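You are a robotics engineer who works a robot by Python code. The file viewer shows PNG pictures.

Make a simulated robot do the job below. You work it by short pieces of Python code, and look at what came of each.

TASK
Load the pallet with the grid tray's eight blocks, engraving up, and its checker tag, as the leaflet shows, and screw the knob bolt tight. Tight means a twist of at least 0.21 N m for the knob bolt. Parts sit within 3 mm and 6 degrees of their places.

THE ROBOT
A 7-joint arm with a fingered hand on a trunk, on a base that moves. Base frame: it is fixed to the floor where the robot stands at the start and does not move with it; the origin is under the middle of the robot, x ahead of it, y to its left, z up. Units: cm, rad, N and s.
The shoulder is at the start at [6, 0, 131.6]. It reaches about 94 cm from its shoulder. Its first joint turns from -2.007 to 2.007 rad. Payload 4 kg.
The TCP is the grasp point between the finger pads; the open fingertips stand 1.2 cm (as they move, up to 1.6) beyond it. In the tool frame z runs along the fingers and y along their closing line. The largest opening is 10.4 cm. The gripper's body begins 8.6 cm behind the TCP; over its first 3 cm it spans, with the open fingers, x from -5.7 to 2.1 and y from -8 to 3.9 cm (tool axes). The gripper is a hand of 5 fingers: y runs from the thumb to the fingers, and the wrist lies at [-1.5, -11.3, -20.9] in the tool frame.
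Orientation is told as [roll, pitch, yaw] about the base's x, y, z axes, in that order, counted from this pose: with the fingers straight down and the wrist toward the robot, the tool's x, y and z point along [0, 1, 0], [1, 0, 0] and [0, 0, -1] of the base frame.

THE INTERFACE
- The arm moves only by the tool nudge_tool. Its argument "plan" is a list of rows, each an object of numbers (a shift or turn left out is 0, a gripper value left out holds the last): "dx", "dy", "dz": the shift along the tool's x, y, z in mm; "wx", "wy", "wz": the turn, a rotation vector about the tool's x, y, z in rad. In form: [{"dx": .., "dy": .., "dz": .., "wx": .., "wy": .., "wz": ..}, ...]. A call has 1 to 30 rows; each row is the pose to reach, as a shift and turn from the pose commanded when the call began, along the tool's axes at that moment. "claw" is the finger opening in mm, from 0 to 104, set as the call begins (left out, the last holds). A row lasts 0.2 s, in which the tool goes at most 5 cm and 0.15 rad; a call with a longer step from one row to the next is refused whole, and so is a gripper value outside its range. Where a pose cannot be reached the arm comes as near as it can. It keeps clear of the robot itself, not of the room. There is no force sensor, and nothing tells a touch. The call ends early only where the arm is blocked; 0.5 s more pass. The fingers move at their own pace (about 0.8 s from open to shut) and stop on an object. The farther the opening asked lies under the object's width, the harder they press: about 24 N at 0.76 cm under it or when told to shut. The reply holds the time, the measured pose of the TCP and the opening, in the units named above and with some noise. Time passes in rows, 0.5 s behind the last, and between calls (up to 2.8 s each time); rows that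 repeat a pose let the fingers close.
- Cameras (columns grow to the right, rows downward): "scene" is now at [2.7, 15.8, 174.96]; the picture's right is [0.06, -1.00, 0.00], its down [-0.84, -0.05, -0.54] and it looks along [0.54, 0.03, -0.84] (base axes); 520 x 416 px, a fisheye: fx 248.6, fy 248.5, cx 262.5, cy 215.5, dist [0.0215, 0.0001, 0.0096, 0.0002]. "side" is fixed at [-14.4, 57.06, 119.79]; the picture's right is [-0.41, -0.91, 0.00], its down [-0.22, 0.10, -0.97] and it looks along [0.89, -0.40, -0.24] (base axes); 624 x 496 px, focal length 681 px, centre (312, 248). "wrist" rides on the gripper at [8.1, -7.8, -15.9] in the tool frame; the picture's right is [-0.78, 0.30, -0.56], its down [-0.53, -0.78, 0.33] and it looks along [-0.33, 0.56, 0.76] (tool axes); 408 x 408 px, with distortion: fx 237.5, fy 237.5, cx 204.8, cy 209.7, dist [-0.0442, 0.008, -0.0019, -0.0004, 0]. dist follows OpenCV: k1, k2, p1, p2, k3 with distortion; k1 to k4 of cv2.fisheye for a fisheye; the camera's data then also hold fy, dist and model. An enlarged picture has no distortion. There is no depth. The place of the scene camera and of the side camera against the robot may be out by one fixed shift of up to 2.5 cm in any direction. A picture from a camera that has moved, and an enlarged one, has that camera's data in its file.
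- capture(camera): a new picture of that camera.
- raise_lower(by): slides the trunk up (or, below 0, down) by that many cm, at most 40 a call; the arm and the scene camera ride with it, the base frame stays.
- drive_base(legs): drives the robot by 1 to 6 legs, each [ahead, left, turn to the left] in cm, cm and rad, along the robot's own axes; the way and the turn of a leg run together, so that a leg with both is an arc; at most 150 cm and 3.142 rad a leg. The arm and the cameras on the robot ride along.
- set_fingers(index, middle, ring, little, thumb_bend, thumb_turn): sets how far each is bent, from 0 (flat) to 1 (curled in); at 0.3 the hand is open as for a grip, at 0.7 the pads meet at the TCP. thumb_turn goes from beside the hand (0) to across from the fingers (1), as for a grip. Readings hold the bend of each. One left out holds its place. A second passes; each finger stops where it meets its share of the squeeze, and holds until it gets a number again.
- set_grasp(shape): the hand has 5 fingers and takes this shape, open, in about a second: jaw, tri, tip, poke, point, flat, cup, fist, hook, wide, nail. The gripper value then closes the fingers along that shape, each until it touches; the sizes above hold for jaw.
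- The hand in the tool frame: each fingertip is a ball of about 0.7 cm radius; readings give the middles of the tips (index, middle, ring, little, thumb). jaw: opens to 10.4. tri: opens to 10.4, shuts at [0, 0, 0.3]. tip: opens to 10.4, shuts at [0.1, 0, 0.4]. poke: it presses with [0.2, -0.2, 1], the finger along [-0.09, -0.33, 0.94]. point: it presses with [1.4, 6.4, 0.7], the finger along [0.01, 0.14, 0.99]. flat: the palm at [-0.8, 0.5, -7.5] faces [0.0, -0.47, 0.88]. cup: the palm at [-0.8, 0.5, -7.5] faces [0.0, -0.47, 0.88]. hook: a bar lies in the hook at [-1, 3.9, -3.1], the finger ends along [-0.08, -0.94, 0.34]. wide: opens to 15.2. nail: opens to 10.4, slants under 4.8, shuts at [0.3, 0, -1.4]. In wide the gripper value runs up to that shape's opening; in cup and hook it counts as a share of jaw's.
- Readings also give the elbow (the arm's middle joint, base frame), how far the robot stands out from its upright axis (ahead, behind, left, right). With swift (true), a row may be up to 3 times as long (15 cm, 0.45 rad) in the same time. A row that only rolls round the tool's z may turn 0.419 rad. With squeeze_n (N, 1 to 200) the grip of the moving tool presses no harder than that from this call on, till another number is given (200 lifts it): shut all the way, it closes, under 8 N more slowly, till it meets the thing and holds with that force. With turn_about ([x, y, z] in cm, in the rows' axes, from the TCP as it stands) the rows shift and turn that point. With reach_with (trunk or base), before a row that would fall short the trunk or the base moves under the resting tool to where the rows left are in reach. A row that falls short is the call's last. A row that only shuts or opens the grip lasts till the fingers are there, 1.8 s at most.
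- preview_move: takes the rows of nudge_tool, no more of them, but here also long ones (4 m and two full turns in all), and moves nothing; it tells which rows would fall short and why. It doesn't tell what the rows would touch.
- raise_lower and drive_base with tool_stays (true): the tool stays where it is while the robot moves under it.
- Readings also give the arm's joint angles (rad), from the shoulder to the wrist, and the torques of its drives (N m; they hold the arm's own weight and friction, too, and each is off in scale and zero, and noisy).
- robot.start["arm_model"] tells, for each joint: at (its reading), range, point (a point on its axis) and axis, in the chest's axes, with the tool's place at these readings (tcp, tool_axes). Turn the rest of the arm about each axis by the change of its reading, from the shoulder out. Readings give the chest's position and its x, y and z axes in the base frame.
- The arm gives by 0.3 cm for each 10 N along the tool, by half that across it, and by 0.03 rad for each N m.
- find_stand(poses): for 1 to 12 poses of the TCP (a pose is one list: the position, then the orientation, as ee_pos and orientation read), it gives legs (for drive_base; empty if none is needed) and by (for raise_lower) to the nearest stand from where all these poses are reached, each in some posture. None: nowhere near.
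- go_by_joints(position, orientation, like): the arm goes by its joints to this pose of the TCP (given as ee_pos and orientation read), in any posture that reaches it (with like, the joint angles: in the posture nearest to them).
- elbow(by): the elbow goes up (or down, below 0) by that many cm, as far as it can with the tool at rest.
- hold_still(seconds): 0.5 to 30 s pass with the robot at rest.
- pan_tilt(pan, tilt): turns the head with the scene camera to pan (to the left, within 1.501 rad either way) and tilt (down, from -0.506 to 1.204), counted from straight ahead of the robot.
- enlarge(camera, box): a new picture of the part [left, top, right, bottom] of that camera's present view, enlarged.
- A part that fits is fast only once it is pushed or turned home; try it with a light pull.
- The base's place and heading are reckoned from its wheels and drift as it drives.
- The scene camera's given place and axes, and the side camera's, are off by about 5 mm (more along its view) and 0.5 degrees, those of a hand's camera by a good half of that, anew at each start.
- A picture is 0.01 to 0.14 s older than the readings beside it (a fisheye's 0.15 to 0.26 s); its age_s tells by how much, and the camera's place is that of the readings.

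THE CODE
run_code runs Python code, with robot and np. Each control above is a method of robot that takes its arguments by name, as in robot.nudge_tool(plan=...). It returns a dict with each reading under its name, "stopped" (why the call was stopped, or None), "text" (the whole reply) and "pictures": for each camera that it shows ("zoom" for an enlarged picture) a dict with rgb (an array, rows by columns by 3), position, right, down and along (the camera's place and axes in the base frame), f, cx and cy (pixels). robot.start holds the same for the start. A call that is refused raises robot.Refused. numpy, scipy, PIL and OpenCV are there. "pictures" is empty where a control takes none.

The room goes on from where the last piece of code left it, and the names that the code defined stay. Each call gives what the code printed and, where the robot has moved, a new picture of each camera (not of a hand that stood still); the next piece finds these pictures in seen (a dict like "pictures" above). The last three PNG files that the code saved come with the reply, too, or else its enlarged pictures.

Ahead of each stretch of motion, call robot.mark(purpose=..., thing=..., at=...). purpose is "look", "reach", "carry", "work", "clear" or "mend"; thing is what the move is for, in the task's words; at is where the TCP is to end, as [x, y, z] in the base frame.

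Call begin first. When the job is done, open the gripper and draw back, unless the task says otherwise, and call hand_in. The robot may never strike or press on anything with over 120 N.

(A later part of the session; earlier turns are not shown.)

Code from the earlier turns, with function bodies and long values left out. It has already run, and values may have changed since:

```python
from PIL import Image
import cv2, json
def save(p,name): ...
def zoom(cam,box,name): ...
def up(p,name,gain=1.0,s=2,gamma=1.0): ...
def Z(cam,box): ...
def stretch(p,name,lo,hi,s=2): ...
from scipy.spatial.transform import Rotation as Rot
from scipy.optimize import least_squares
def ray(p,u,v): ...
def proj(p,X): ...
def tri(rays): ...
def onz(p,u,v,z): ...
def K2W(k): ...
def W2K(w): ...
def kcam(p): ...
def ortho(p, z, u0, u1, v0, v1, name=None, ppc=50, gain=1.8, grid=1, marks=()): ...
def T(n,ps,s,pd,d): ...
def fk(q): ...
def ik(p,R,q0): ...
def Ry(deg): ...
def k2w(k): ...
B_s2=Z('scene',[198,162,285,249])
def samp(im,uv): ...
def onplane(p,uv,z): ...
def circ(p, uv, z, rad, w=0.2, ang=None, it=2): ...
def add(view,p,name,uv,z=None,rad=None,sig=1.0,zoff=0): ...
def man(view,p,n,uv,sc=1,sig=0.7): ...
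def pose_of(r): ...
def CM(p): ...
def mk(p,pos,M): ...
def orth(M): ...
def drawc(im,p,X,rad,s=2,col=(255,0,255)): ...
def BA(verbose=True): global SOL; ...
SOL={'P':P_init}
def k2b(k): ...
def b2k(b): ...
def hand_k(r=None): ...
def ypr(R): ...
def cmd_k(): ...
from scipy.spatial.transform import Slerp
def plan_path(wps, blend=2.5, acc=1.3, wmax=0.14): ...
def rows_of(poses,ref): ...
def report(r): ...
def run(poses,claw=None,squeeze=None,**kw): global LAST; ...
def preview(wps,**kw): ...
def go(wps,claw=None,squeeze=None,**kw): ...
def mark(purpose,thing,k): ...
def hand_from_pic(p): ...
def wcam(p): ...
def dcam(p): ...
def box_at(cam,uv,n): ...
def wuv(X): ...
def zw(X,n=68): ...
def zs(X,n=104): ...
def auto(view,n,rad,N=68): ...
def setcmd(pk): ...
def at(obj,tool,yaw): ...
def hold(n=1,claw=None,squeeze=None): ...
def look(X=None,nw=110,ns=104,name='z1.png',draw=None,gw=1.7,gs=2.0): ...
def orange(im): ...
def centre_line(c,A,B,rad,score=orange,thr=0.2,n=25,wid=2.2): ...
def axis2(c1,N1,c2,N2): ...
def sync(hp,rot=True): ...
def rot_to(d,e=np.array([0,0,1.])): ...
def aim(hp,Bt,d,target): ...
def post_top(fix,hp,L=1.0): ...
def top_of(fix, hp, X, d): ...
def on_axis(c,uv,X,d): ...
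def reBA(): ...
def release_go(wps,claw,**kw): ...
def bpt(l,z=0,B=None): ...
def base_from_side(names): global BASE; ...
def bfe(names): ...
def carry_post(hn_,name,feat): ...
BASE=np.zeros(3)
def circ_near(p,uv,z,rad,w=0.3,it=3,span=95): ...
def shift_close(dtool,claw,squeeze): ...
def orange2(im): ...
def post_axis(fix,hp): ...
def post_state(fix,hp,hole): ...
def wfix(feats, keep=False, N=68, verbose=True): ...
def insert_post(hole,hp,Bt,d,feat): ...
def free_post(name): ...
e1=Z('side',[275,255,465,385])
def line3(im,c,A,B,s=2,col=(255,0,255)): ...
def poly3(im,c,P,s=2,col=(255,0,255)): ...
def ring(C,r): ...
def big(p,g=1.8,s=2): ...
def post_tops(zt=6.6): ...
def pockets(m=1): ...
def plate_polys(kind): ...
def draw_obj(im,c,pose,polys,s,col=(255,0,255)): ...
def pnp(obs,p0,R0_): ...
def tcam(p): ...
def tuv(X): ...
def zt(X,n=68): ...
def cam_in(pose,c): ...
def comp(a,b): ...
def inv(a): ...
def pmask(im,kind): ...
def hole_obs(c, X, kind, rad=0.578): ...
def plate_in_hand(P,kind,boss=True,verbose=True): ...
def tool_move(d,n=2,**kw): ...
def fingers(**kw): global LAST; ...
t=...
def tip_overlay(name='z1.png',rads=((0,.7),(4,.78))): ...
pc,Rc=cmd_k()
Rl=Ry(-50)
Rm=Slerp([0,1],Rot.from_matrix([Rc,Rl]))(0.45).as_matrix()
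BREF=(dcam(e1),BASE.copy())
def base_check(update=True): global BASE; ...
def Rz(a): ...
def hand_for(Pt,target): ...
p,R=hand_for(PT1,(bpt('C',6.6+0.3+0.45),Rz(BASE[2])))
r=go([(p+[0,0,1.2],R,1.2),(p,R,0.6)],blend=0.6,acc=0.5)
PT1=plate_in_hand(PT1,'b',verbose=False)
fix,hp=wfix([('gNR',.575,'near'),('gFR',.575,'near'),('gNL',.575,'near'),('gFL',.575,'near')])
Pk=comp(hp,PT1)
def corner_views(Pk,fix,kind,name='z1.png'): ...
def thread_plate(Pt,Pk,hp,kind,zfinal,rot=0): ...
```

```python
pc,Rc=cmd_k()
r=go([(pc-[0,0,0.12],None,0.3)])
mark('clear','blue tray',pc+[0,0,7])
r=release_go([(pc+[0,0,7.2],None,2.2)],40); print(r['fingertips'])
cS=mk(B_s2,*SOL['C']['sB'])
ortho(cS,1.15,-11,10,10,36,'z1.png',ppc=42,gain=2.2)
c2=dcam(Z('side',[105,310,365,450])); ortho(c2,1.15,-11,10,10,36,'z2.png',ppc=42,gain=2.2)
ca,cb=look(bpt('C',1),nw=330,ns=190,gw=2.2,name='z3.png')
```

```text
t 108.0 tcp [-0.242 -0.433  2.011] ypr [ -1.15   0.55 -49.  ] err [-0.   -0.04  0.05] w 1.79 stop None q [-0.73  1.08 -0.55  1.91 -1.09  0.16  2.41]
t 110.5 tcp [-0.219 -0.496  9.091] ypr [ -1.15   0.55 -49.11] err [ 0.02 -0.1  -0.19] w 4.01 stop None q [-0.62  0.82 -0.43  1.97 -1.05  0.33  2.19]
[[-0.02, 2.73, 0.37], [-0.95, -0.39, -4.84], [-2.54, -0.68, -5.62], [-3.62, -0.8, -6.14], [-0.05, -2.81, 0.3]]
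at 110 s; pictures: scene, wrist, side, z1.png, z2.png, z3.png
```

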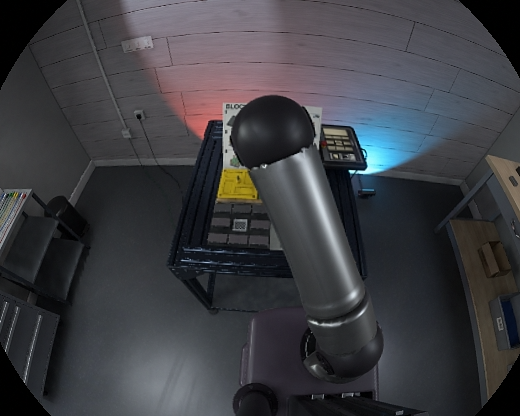

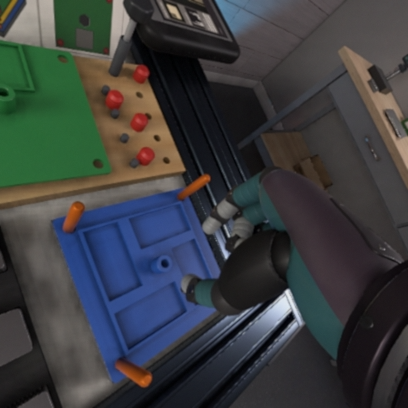

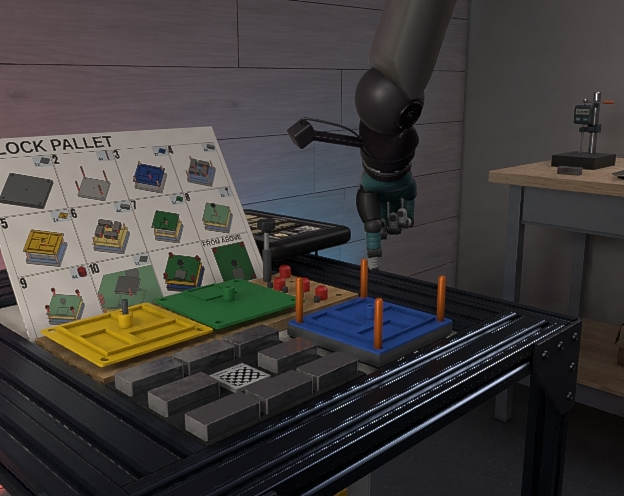

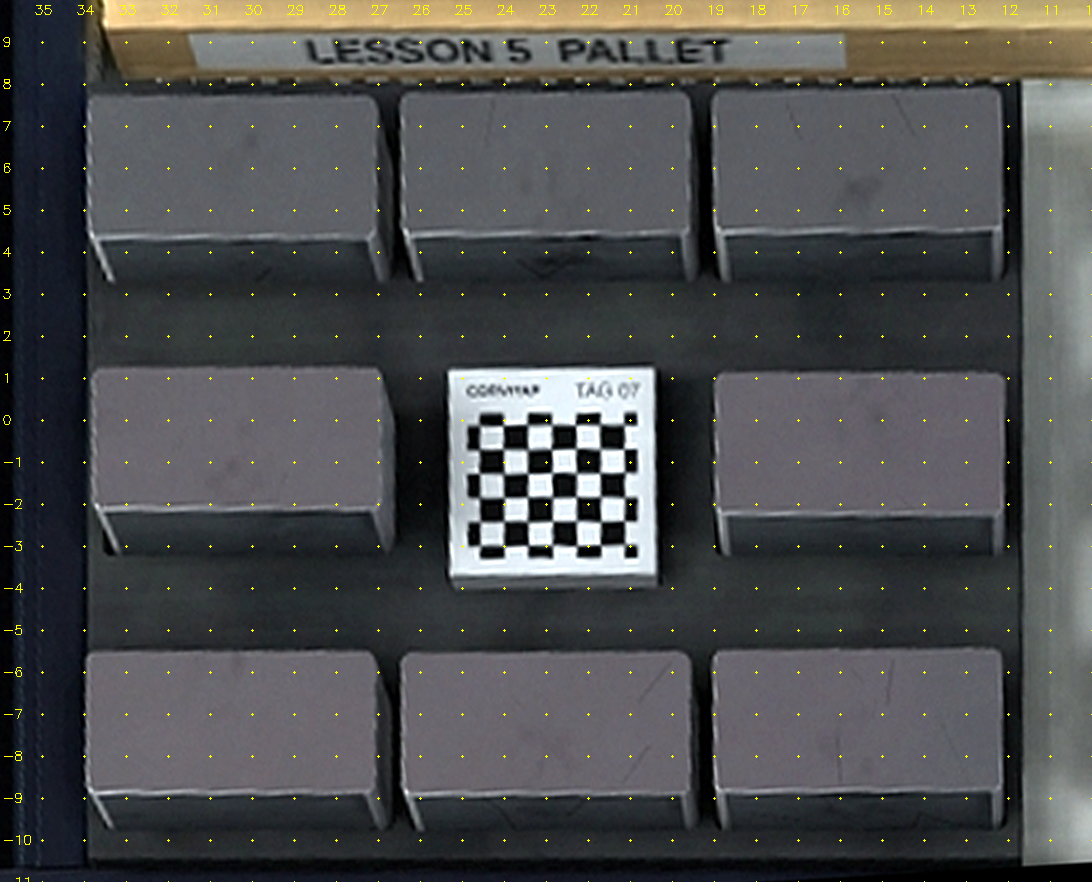

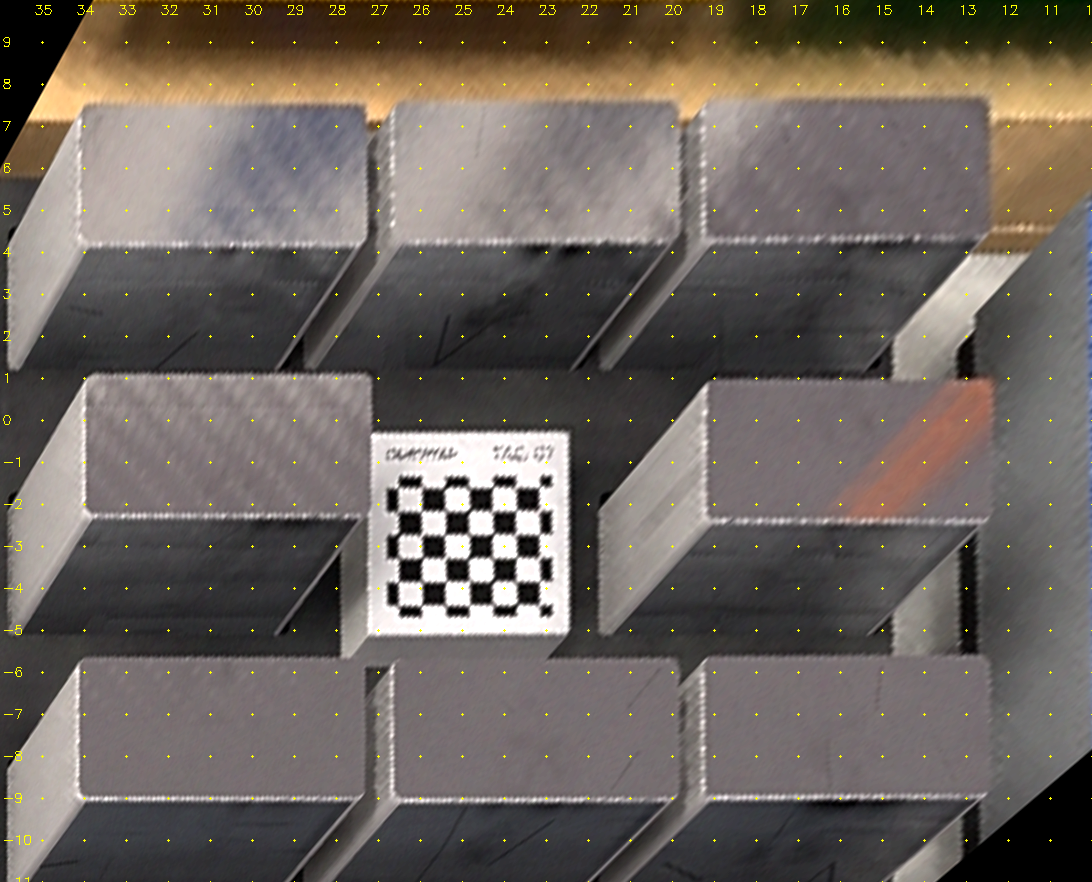

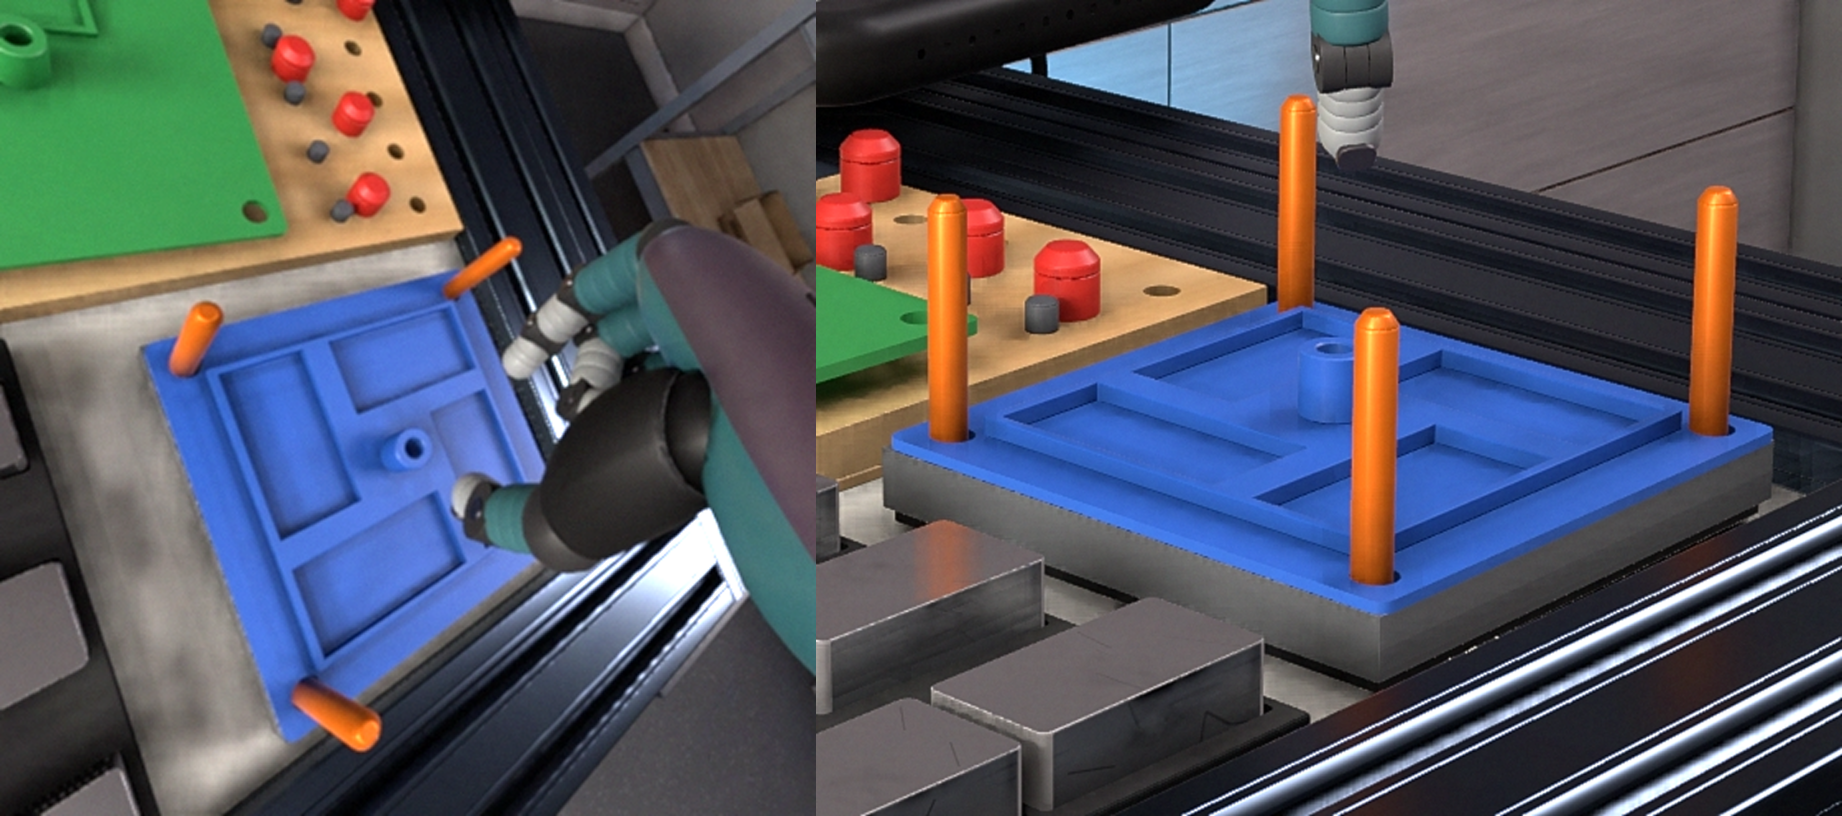

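```python
BL,BW,BH,BTOP=6.9,3.35,2.2,1.03
BLK={'nr':(-7.08,15.62),'nm':(-7.13,23.02),'nl':(-7.1,30.52),'mr':(-0.47,15.58),'ml':(-0.35,30.37),'fr':(6.27,15.62),'fm':(6.2,23.05),'fl':(6.12,30.5)}
# the plate's pose while the view is free
PLV=[fix(p) for p in []]
fixp,hpp=wfix([('gNR',.575,'near'),('gFR',.575,'near')],verbose=False)
PW=fixp(Z('wrist',[45,160,255,370])); PS=dcam(Z('side',[280,270,460,400]))
g=np.array([*BLK['nr'],BTOP-0.33])
mark('reach','first block',g)
r=robot.set_grasp(shape='tri'); LAST=r
r=go([([-6.6,14.2,8.8],0,3.8),(g+[0,0,3.5],0,2.5),(g,0,1.2)],claw=48,squeeze=24,blend=1.5); print(r['fingertips'])
ca,cb=look(nw=200,ns=150,gw=2.2)
```

```text
2 feat; hand [-0.278 -0.481  9.201] [ -1.07   0.57 -49.06] vs cmd [-0.04 -0.09 -0.08] dx [-0.012 -0.002  0.053  0.    -0.002  0.   ] res 0.3
t 115.3 tcp [-7.233 15.482  0.649] ypr [-0.32  0.02 -0.18] err [-0.15 -0.14 -0.05] w 4.78 stop None q [-1.49  1.5  -0.99  2.09 -0.63 -0.61  2.  ]
[[0.86, 3.15, 0.38], [-0.83, 3.08, 0.34], [-2.52, -0.75, -5.49], [-3.62, -0.8, -6.14], [0.03, -3.18, 0.31]]
at 115 s; pictures: scene, wrist, side, z1.png
```

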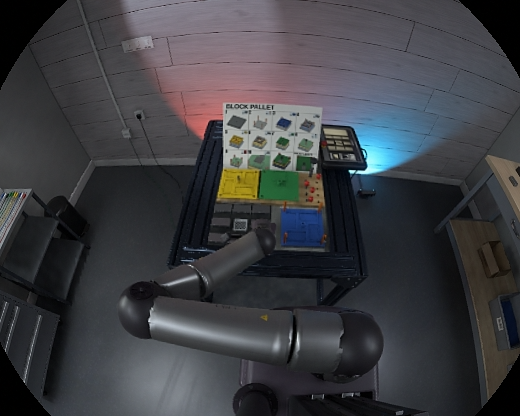

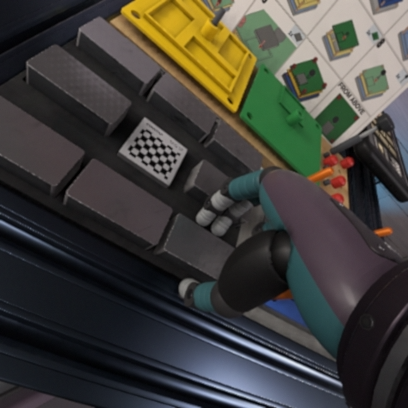

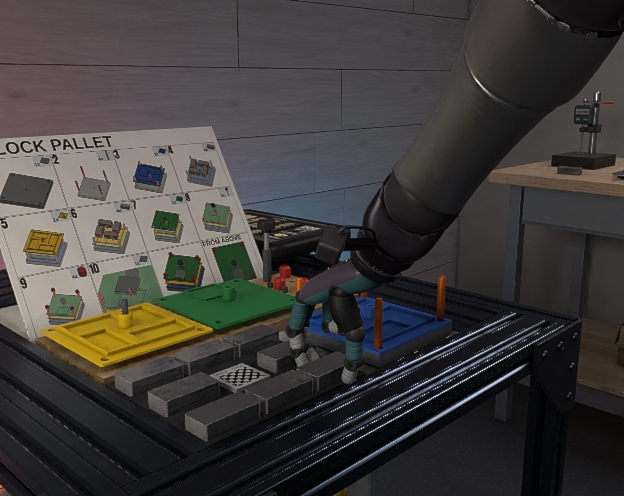

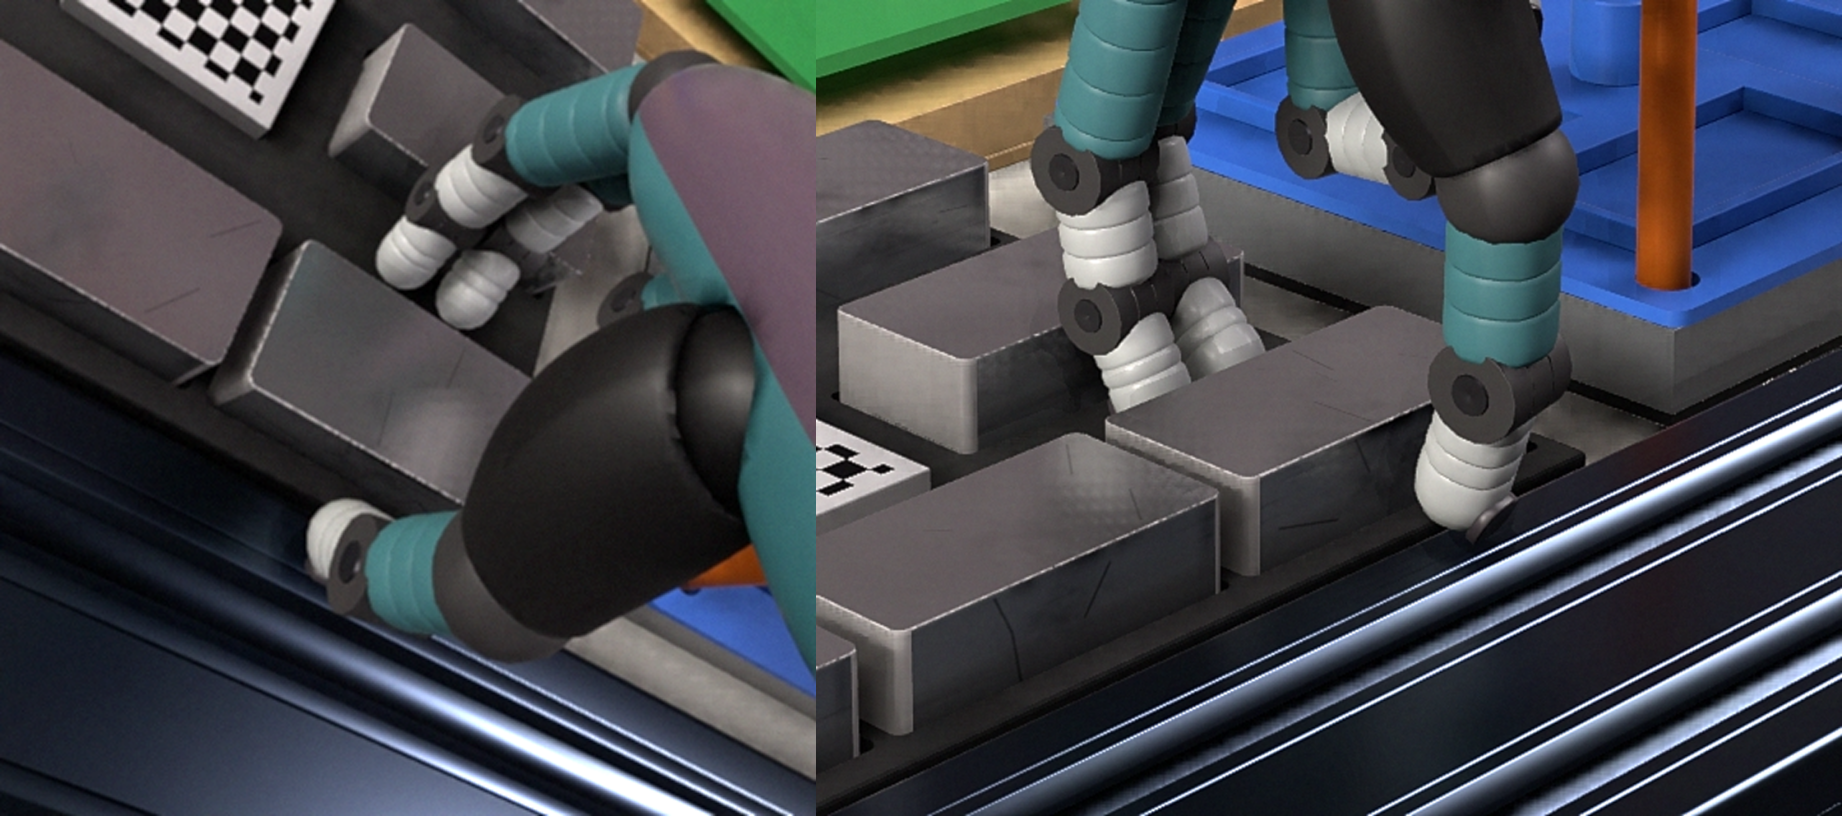

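```python
fix,hp=wfix([('gNL',.575,'near'),('yNR',.575,'near'),('yNL',.575,'near')])
def enh(im,sig=25,g=6):
    f=im.astype(np.float32); m=cv2.GaussianBlur(f,(0,0),sig); return np.clip(128+g*(f-m),0,255).astype(np.uint8)
tiles=[]
for k in ('nr','nm','nl','ml'):
    u,v=BLK[k]; c=fix(zw([u,v,BTOP],120)); o=ortho(c,BTOP,u-2,u+2,v-4,v+4,None,ppc=75,gain=1.0); tiles.append(np.hstack([np.clip(o*2.5,0,255).astype(np.uint8),enh(o)]))
Image.fromarray(np.vstack(tiles)).save('z1.png')
t=Z('side',[236,205,340,260]); up(t,'z2.png',1.5,2)
```

```text
gNL [-1.5  3.6] 0.571 0.006 True
yNR [-0.9  4.2] 0.578 0.006 True
yNL [-2.2  7.1] 0.583 0.004 True
3 feat; hand [-7.061 15.595  0.682] [-0.17 -0.12  0.01] vs cmd [ 0.02 -0.02 -0.02] dx [ 0.106  0.077  0.039  0.002 -0.001 -0.001] res 0.6
Traceback (most recent call last):
  File "code66", line 8, in <module>
    Image.fromarray(np.vstack(tiles)).save('z1.png')
                    ~~~~~~~~~^^^^^^^
ValueError: all the input array dimensions except for the concatenation axis must match exactly, but along dimension 1, the array at index 0 has size 1198 and the array at index 1 has size 1200
at 115 s; pictures: 732_zoom.png, 734_zoom.png, 736_zoom.png
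```

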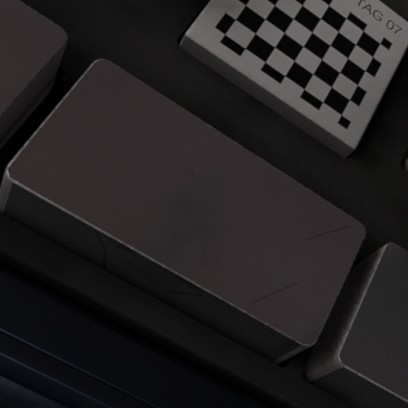

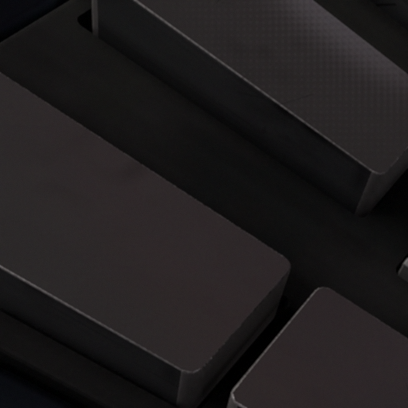

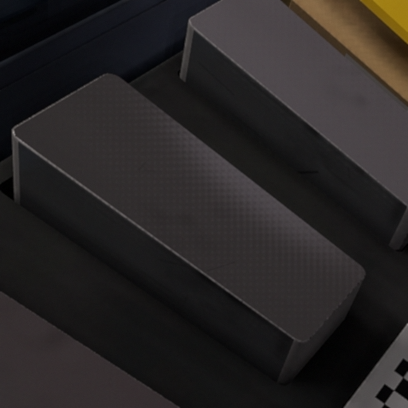

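```python
Image.fromarray(np.vstack([t_[:299,:1198] for t_ in tiles])).save('z1.png')
t=Z('side',[226,195,330,260]); up(t,'z2.png',1.5,2)
t2=Z('scene',[312,118,372,178]); up(t2,'z3.png',1.5,2)
```

```text
at 115 s; pictures: z1.png, z2.png, z3.png
```

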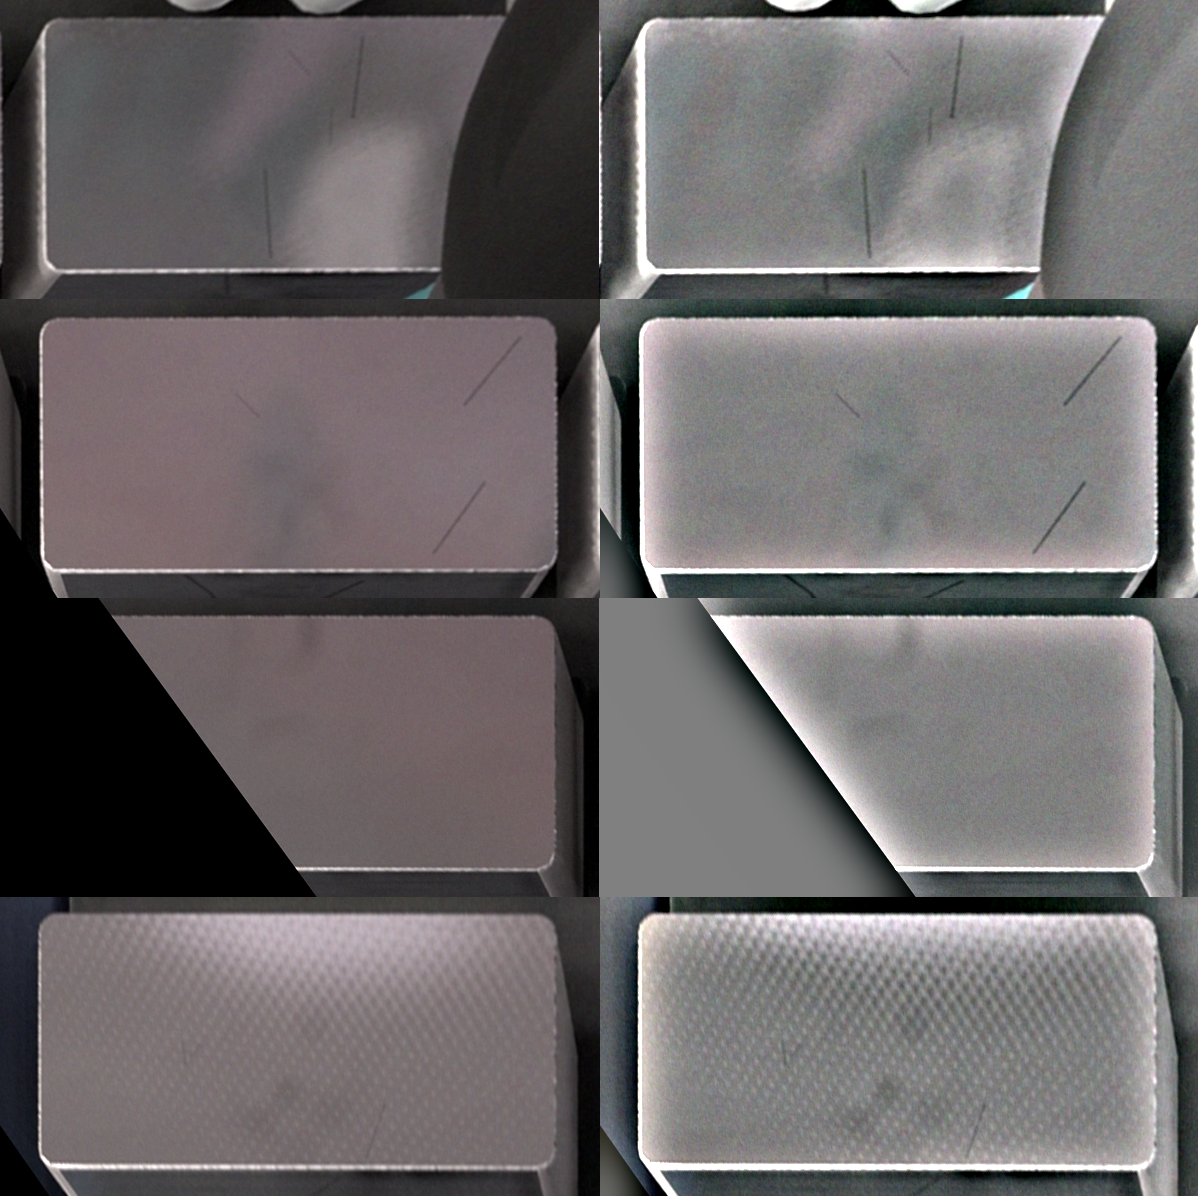

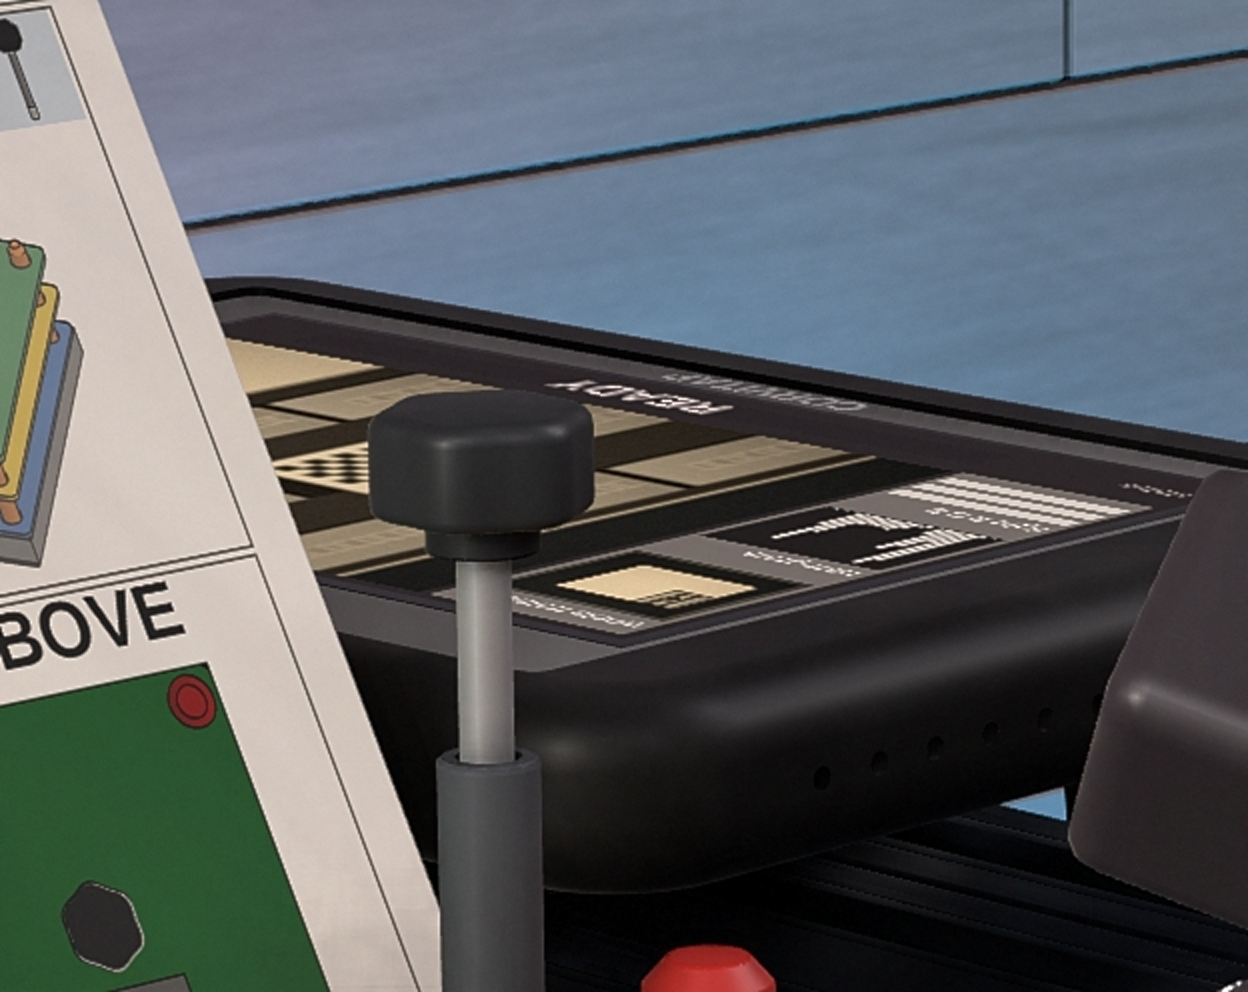

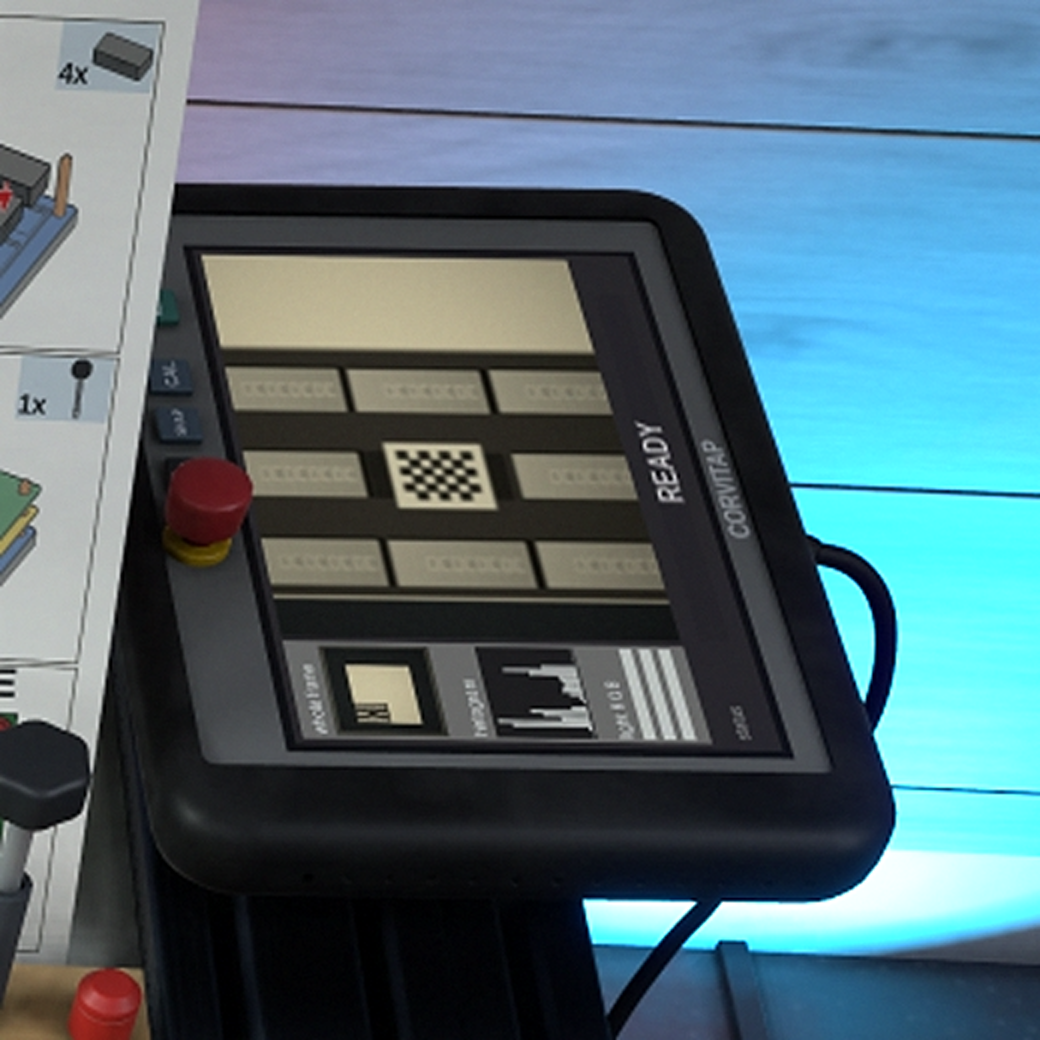

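```python
sync(hp)
r=hold(1,claw=0,squeeze=24); print(r['fingertips'])
g0=cmd_k()[0]
ax=np.array([np.cos(np.radians(44)),np.sin(np.radians(44)),0])
Rlook=Rot.from_rotvec(ax*np.radians(42)).as_matrix()@Ry(25); print(Rlook[:,2])
wps=[(g0+[0,0,4],0,1.3),(g0+[1,-1,9],None,2.5),([-5,11,15],Rlook,2.5)]
preview(wps,blend=1.2)
ca,cb=look(nw=160,ns=130,gw=2.2)
```

```text
t 117.2 tcp [-7.205 15.471  0.599] ypr [-0.32  0.02 -0.18] err [-0.14 -0.12 -0.08] w 2.6 stop None q [-1.49  1.5  -0.99  2.09 -0.64 -0.61  2.  ]
[[0.81, 2.0, 0.35], [-0.8, 1.97, 0.43], [-2.51, -0.65, -6.19], [-3.55, -0.75, -6.72], [-0.01, -2.29, 0.28]]
[-0.465  0.481 -0.743]
13 rows every row is in reach
fingertips at the last pose, as now bent (base frame): [[55.2, 24.2, 101.4], [56.1, 23.2, 100.3], [59.2, 18.3, 104.7], [60.1, 17.4, 104.4], [53.1, 20.4, 101.8]]
at 117 s; pictures: scene, wrist, side, z1.png
```

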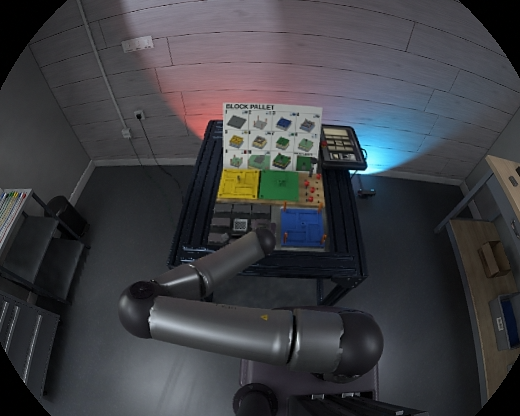

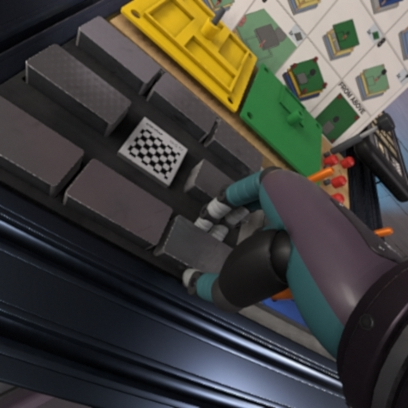

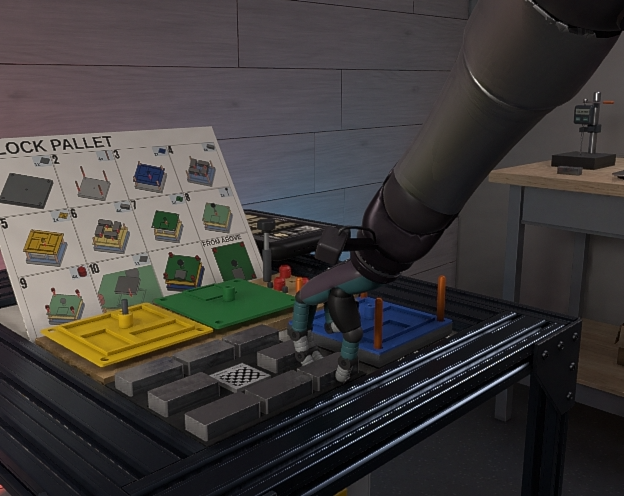

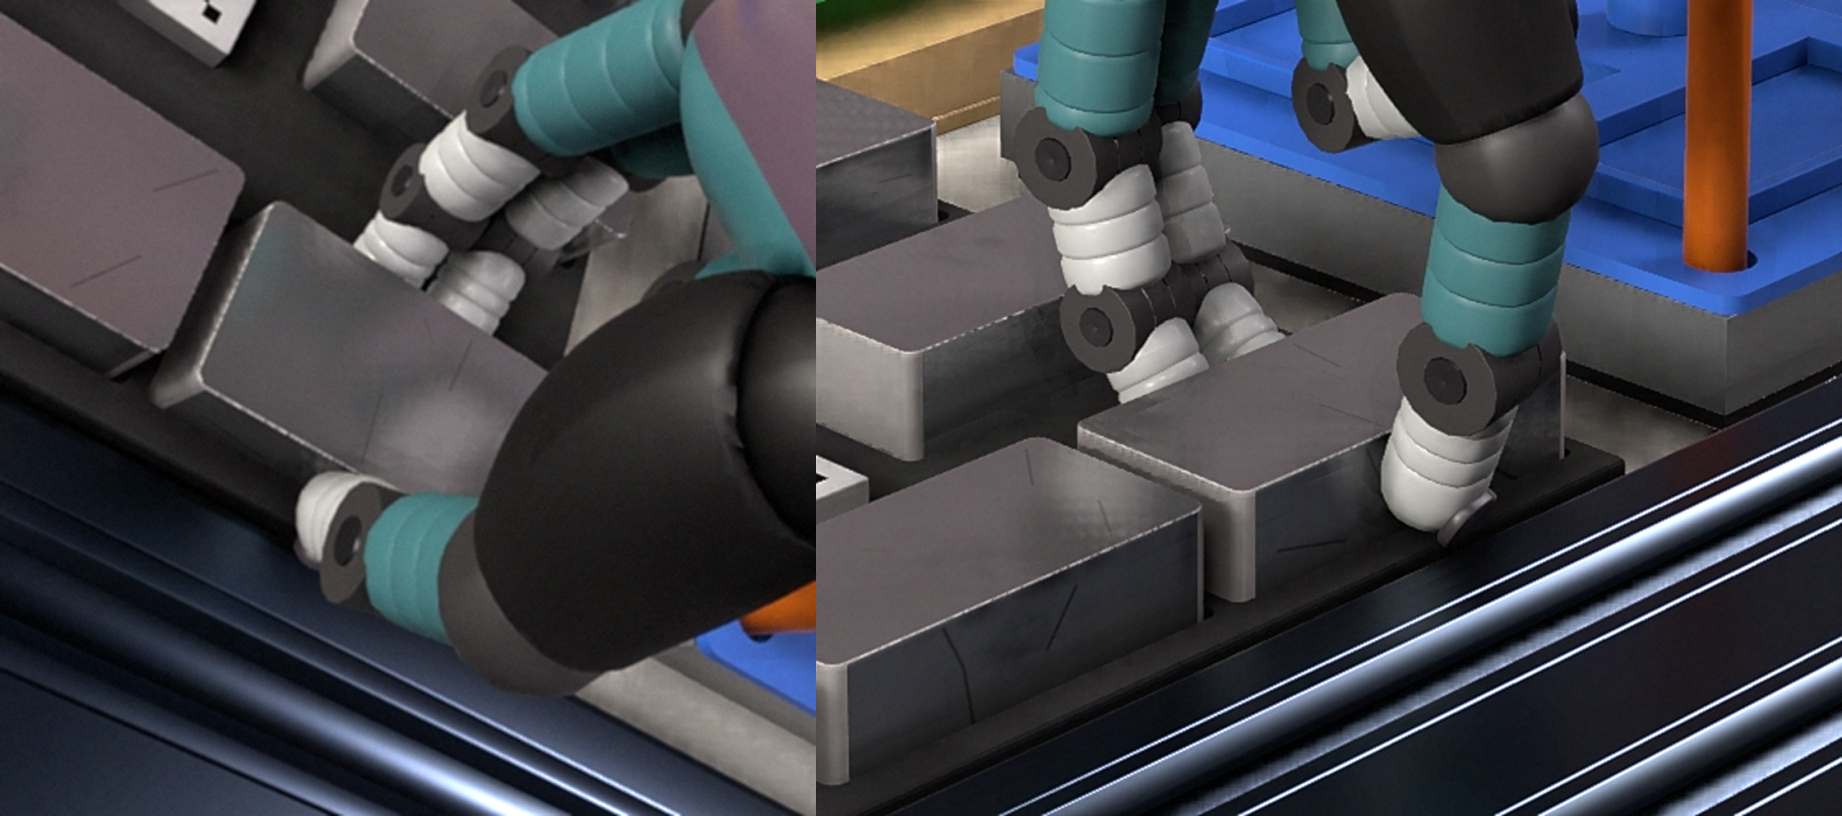

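```python
cw_=fix(ca); 
def S_(x,y): return ((x-816)/1.645,y/1.645)
for n,a,b in [('PIP',(494,89),(1052,159)),('DIP',(402,185),(1096,327)),('IP',(347,539),(1444,379))]:
    X,e=tri([ray(cw_,a[0]/2,a[1]/2),ray(cb,*S_(*b))]); print(n,hp[1].T@(X-hp[0]),e[0])
cbt=cam_in(hp,cb)
def onx(c,uv,x):
    o,d=ray(c,*uv); return o+d*(x-o[0])/d[0]
print('ring PIP',onx(cbt,S_(1320,102),-1.9),'thumb MCP',onx(cbt,S_(1517,157),0.0))
mark('look','first block',[-5,11,15])
r=go([(g0+[0,0,3.5],0,1.2)]); print(r['fingertips'])
ca,cb=look(nw=160,ns=130,gw=2.2)
```

```text
PIP [ 1.863  3.541 -3.336] 0.012638304204970634
DIP [ 1.685  2.809 -0.892] 0.01387843107116313
IP [ 0.911 -3.215 -1.663] 0.017098659449244963
ring PIP [-1.9    1.768 -3.651] thumb MCP [ 0.    -3.727 -4.797]
t 118.8 tcp [-7.042 15.473  4.149] ypr [ 0.08  0.08 -0.07] err [ 0.02 -0.12 -0.03] w 2.55 stop None q [-1.48  1.38 -1.03  2.14 -0.73 -0.6   1.98]
[[0.81, 2.0, 0.35], [-0.8, 1.97, 0.43], [-2.5, -0.56, -6.49], [-3.66, -0.62, -7.1], [-0.01, -2.29, 0.28]]
at 119 s; pictures: scene, wrist, side, z1.png
```

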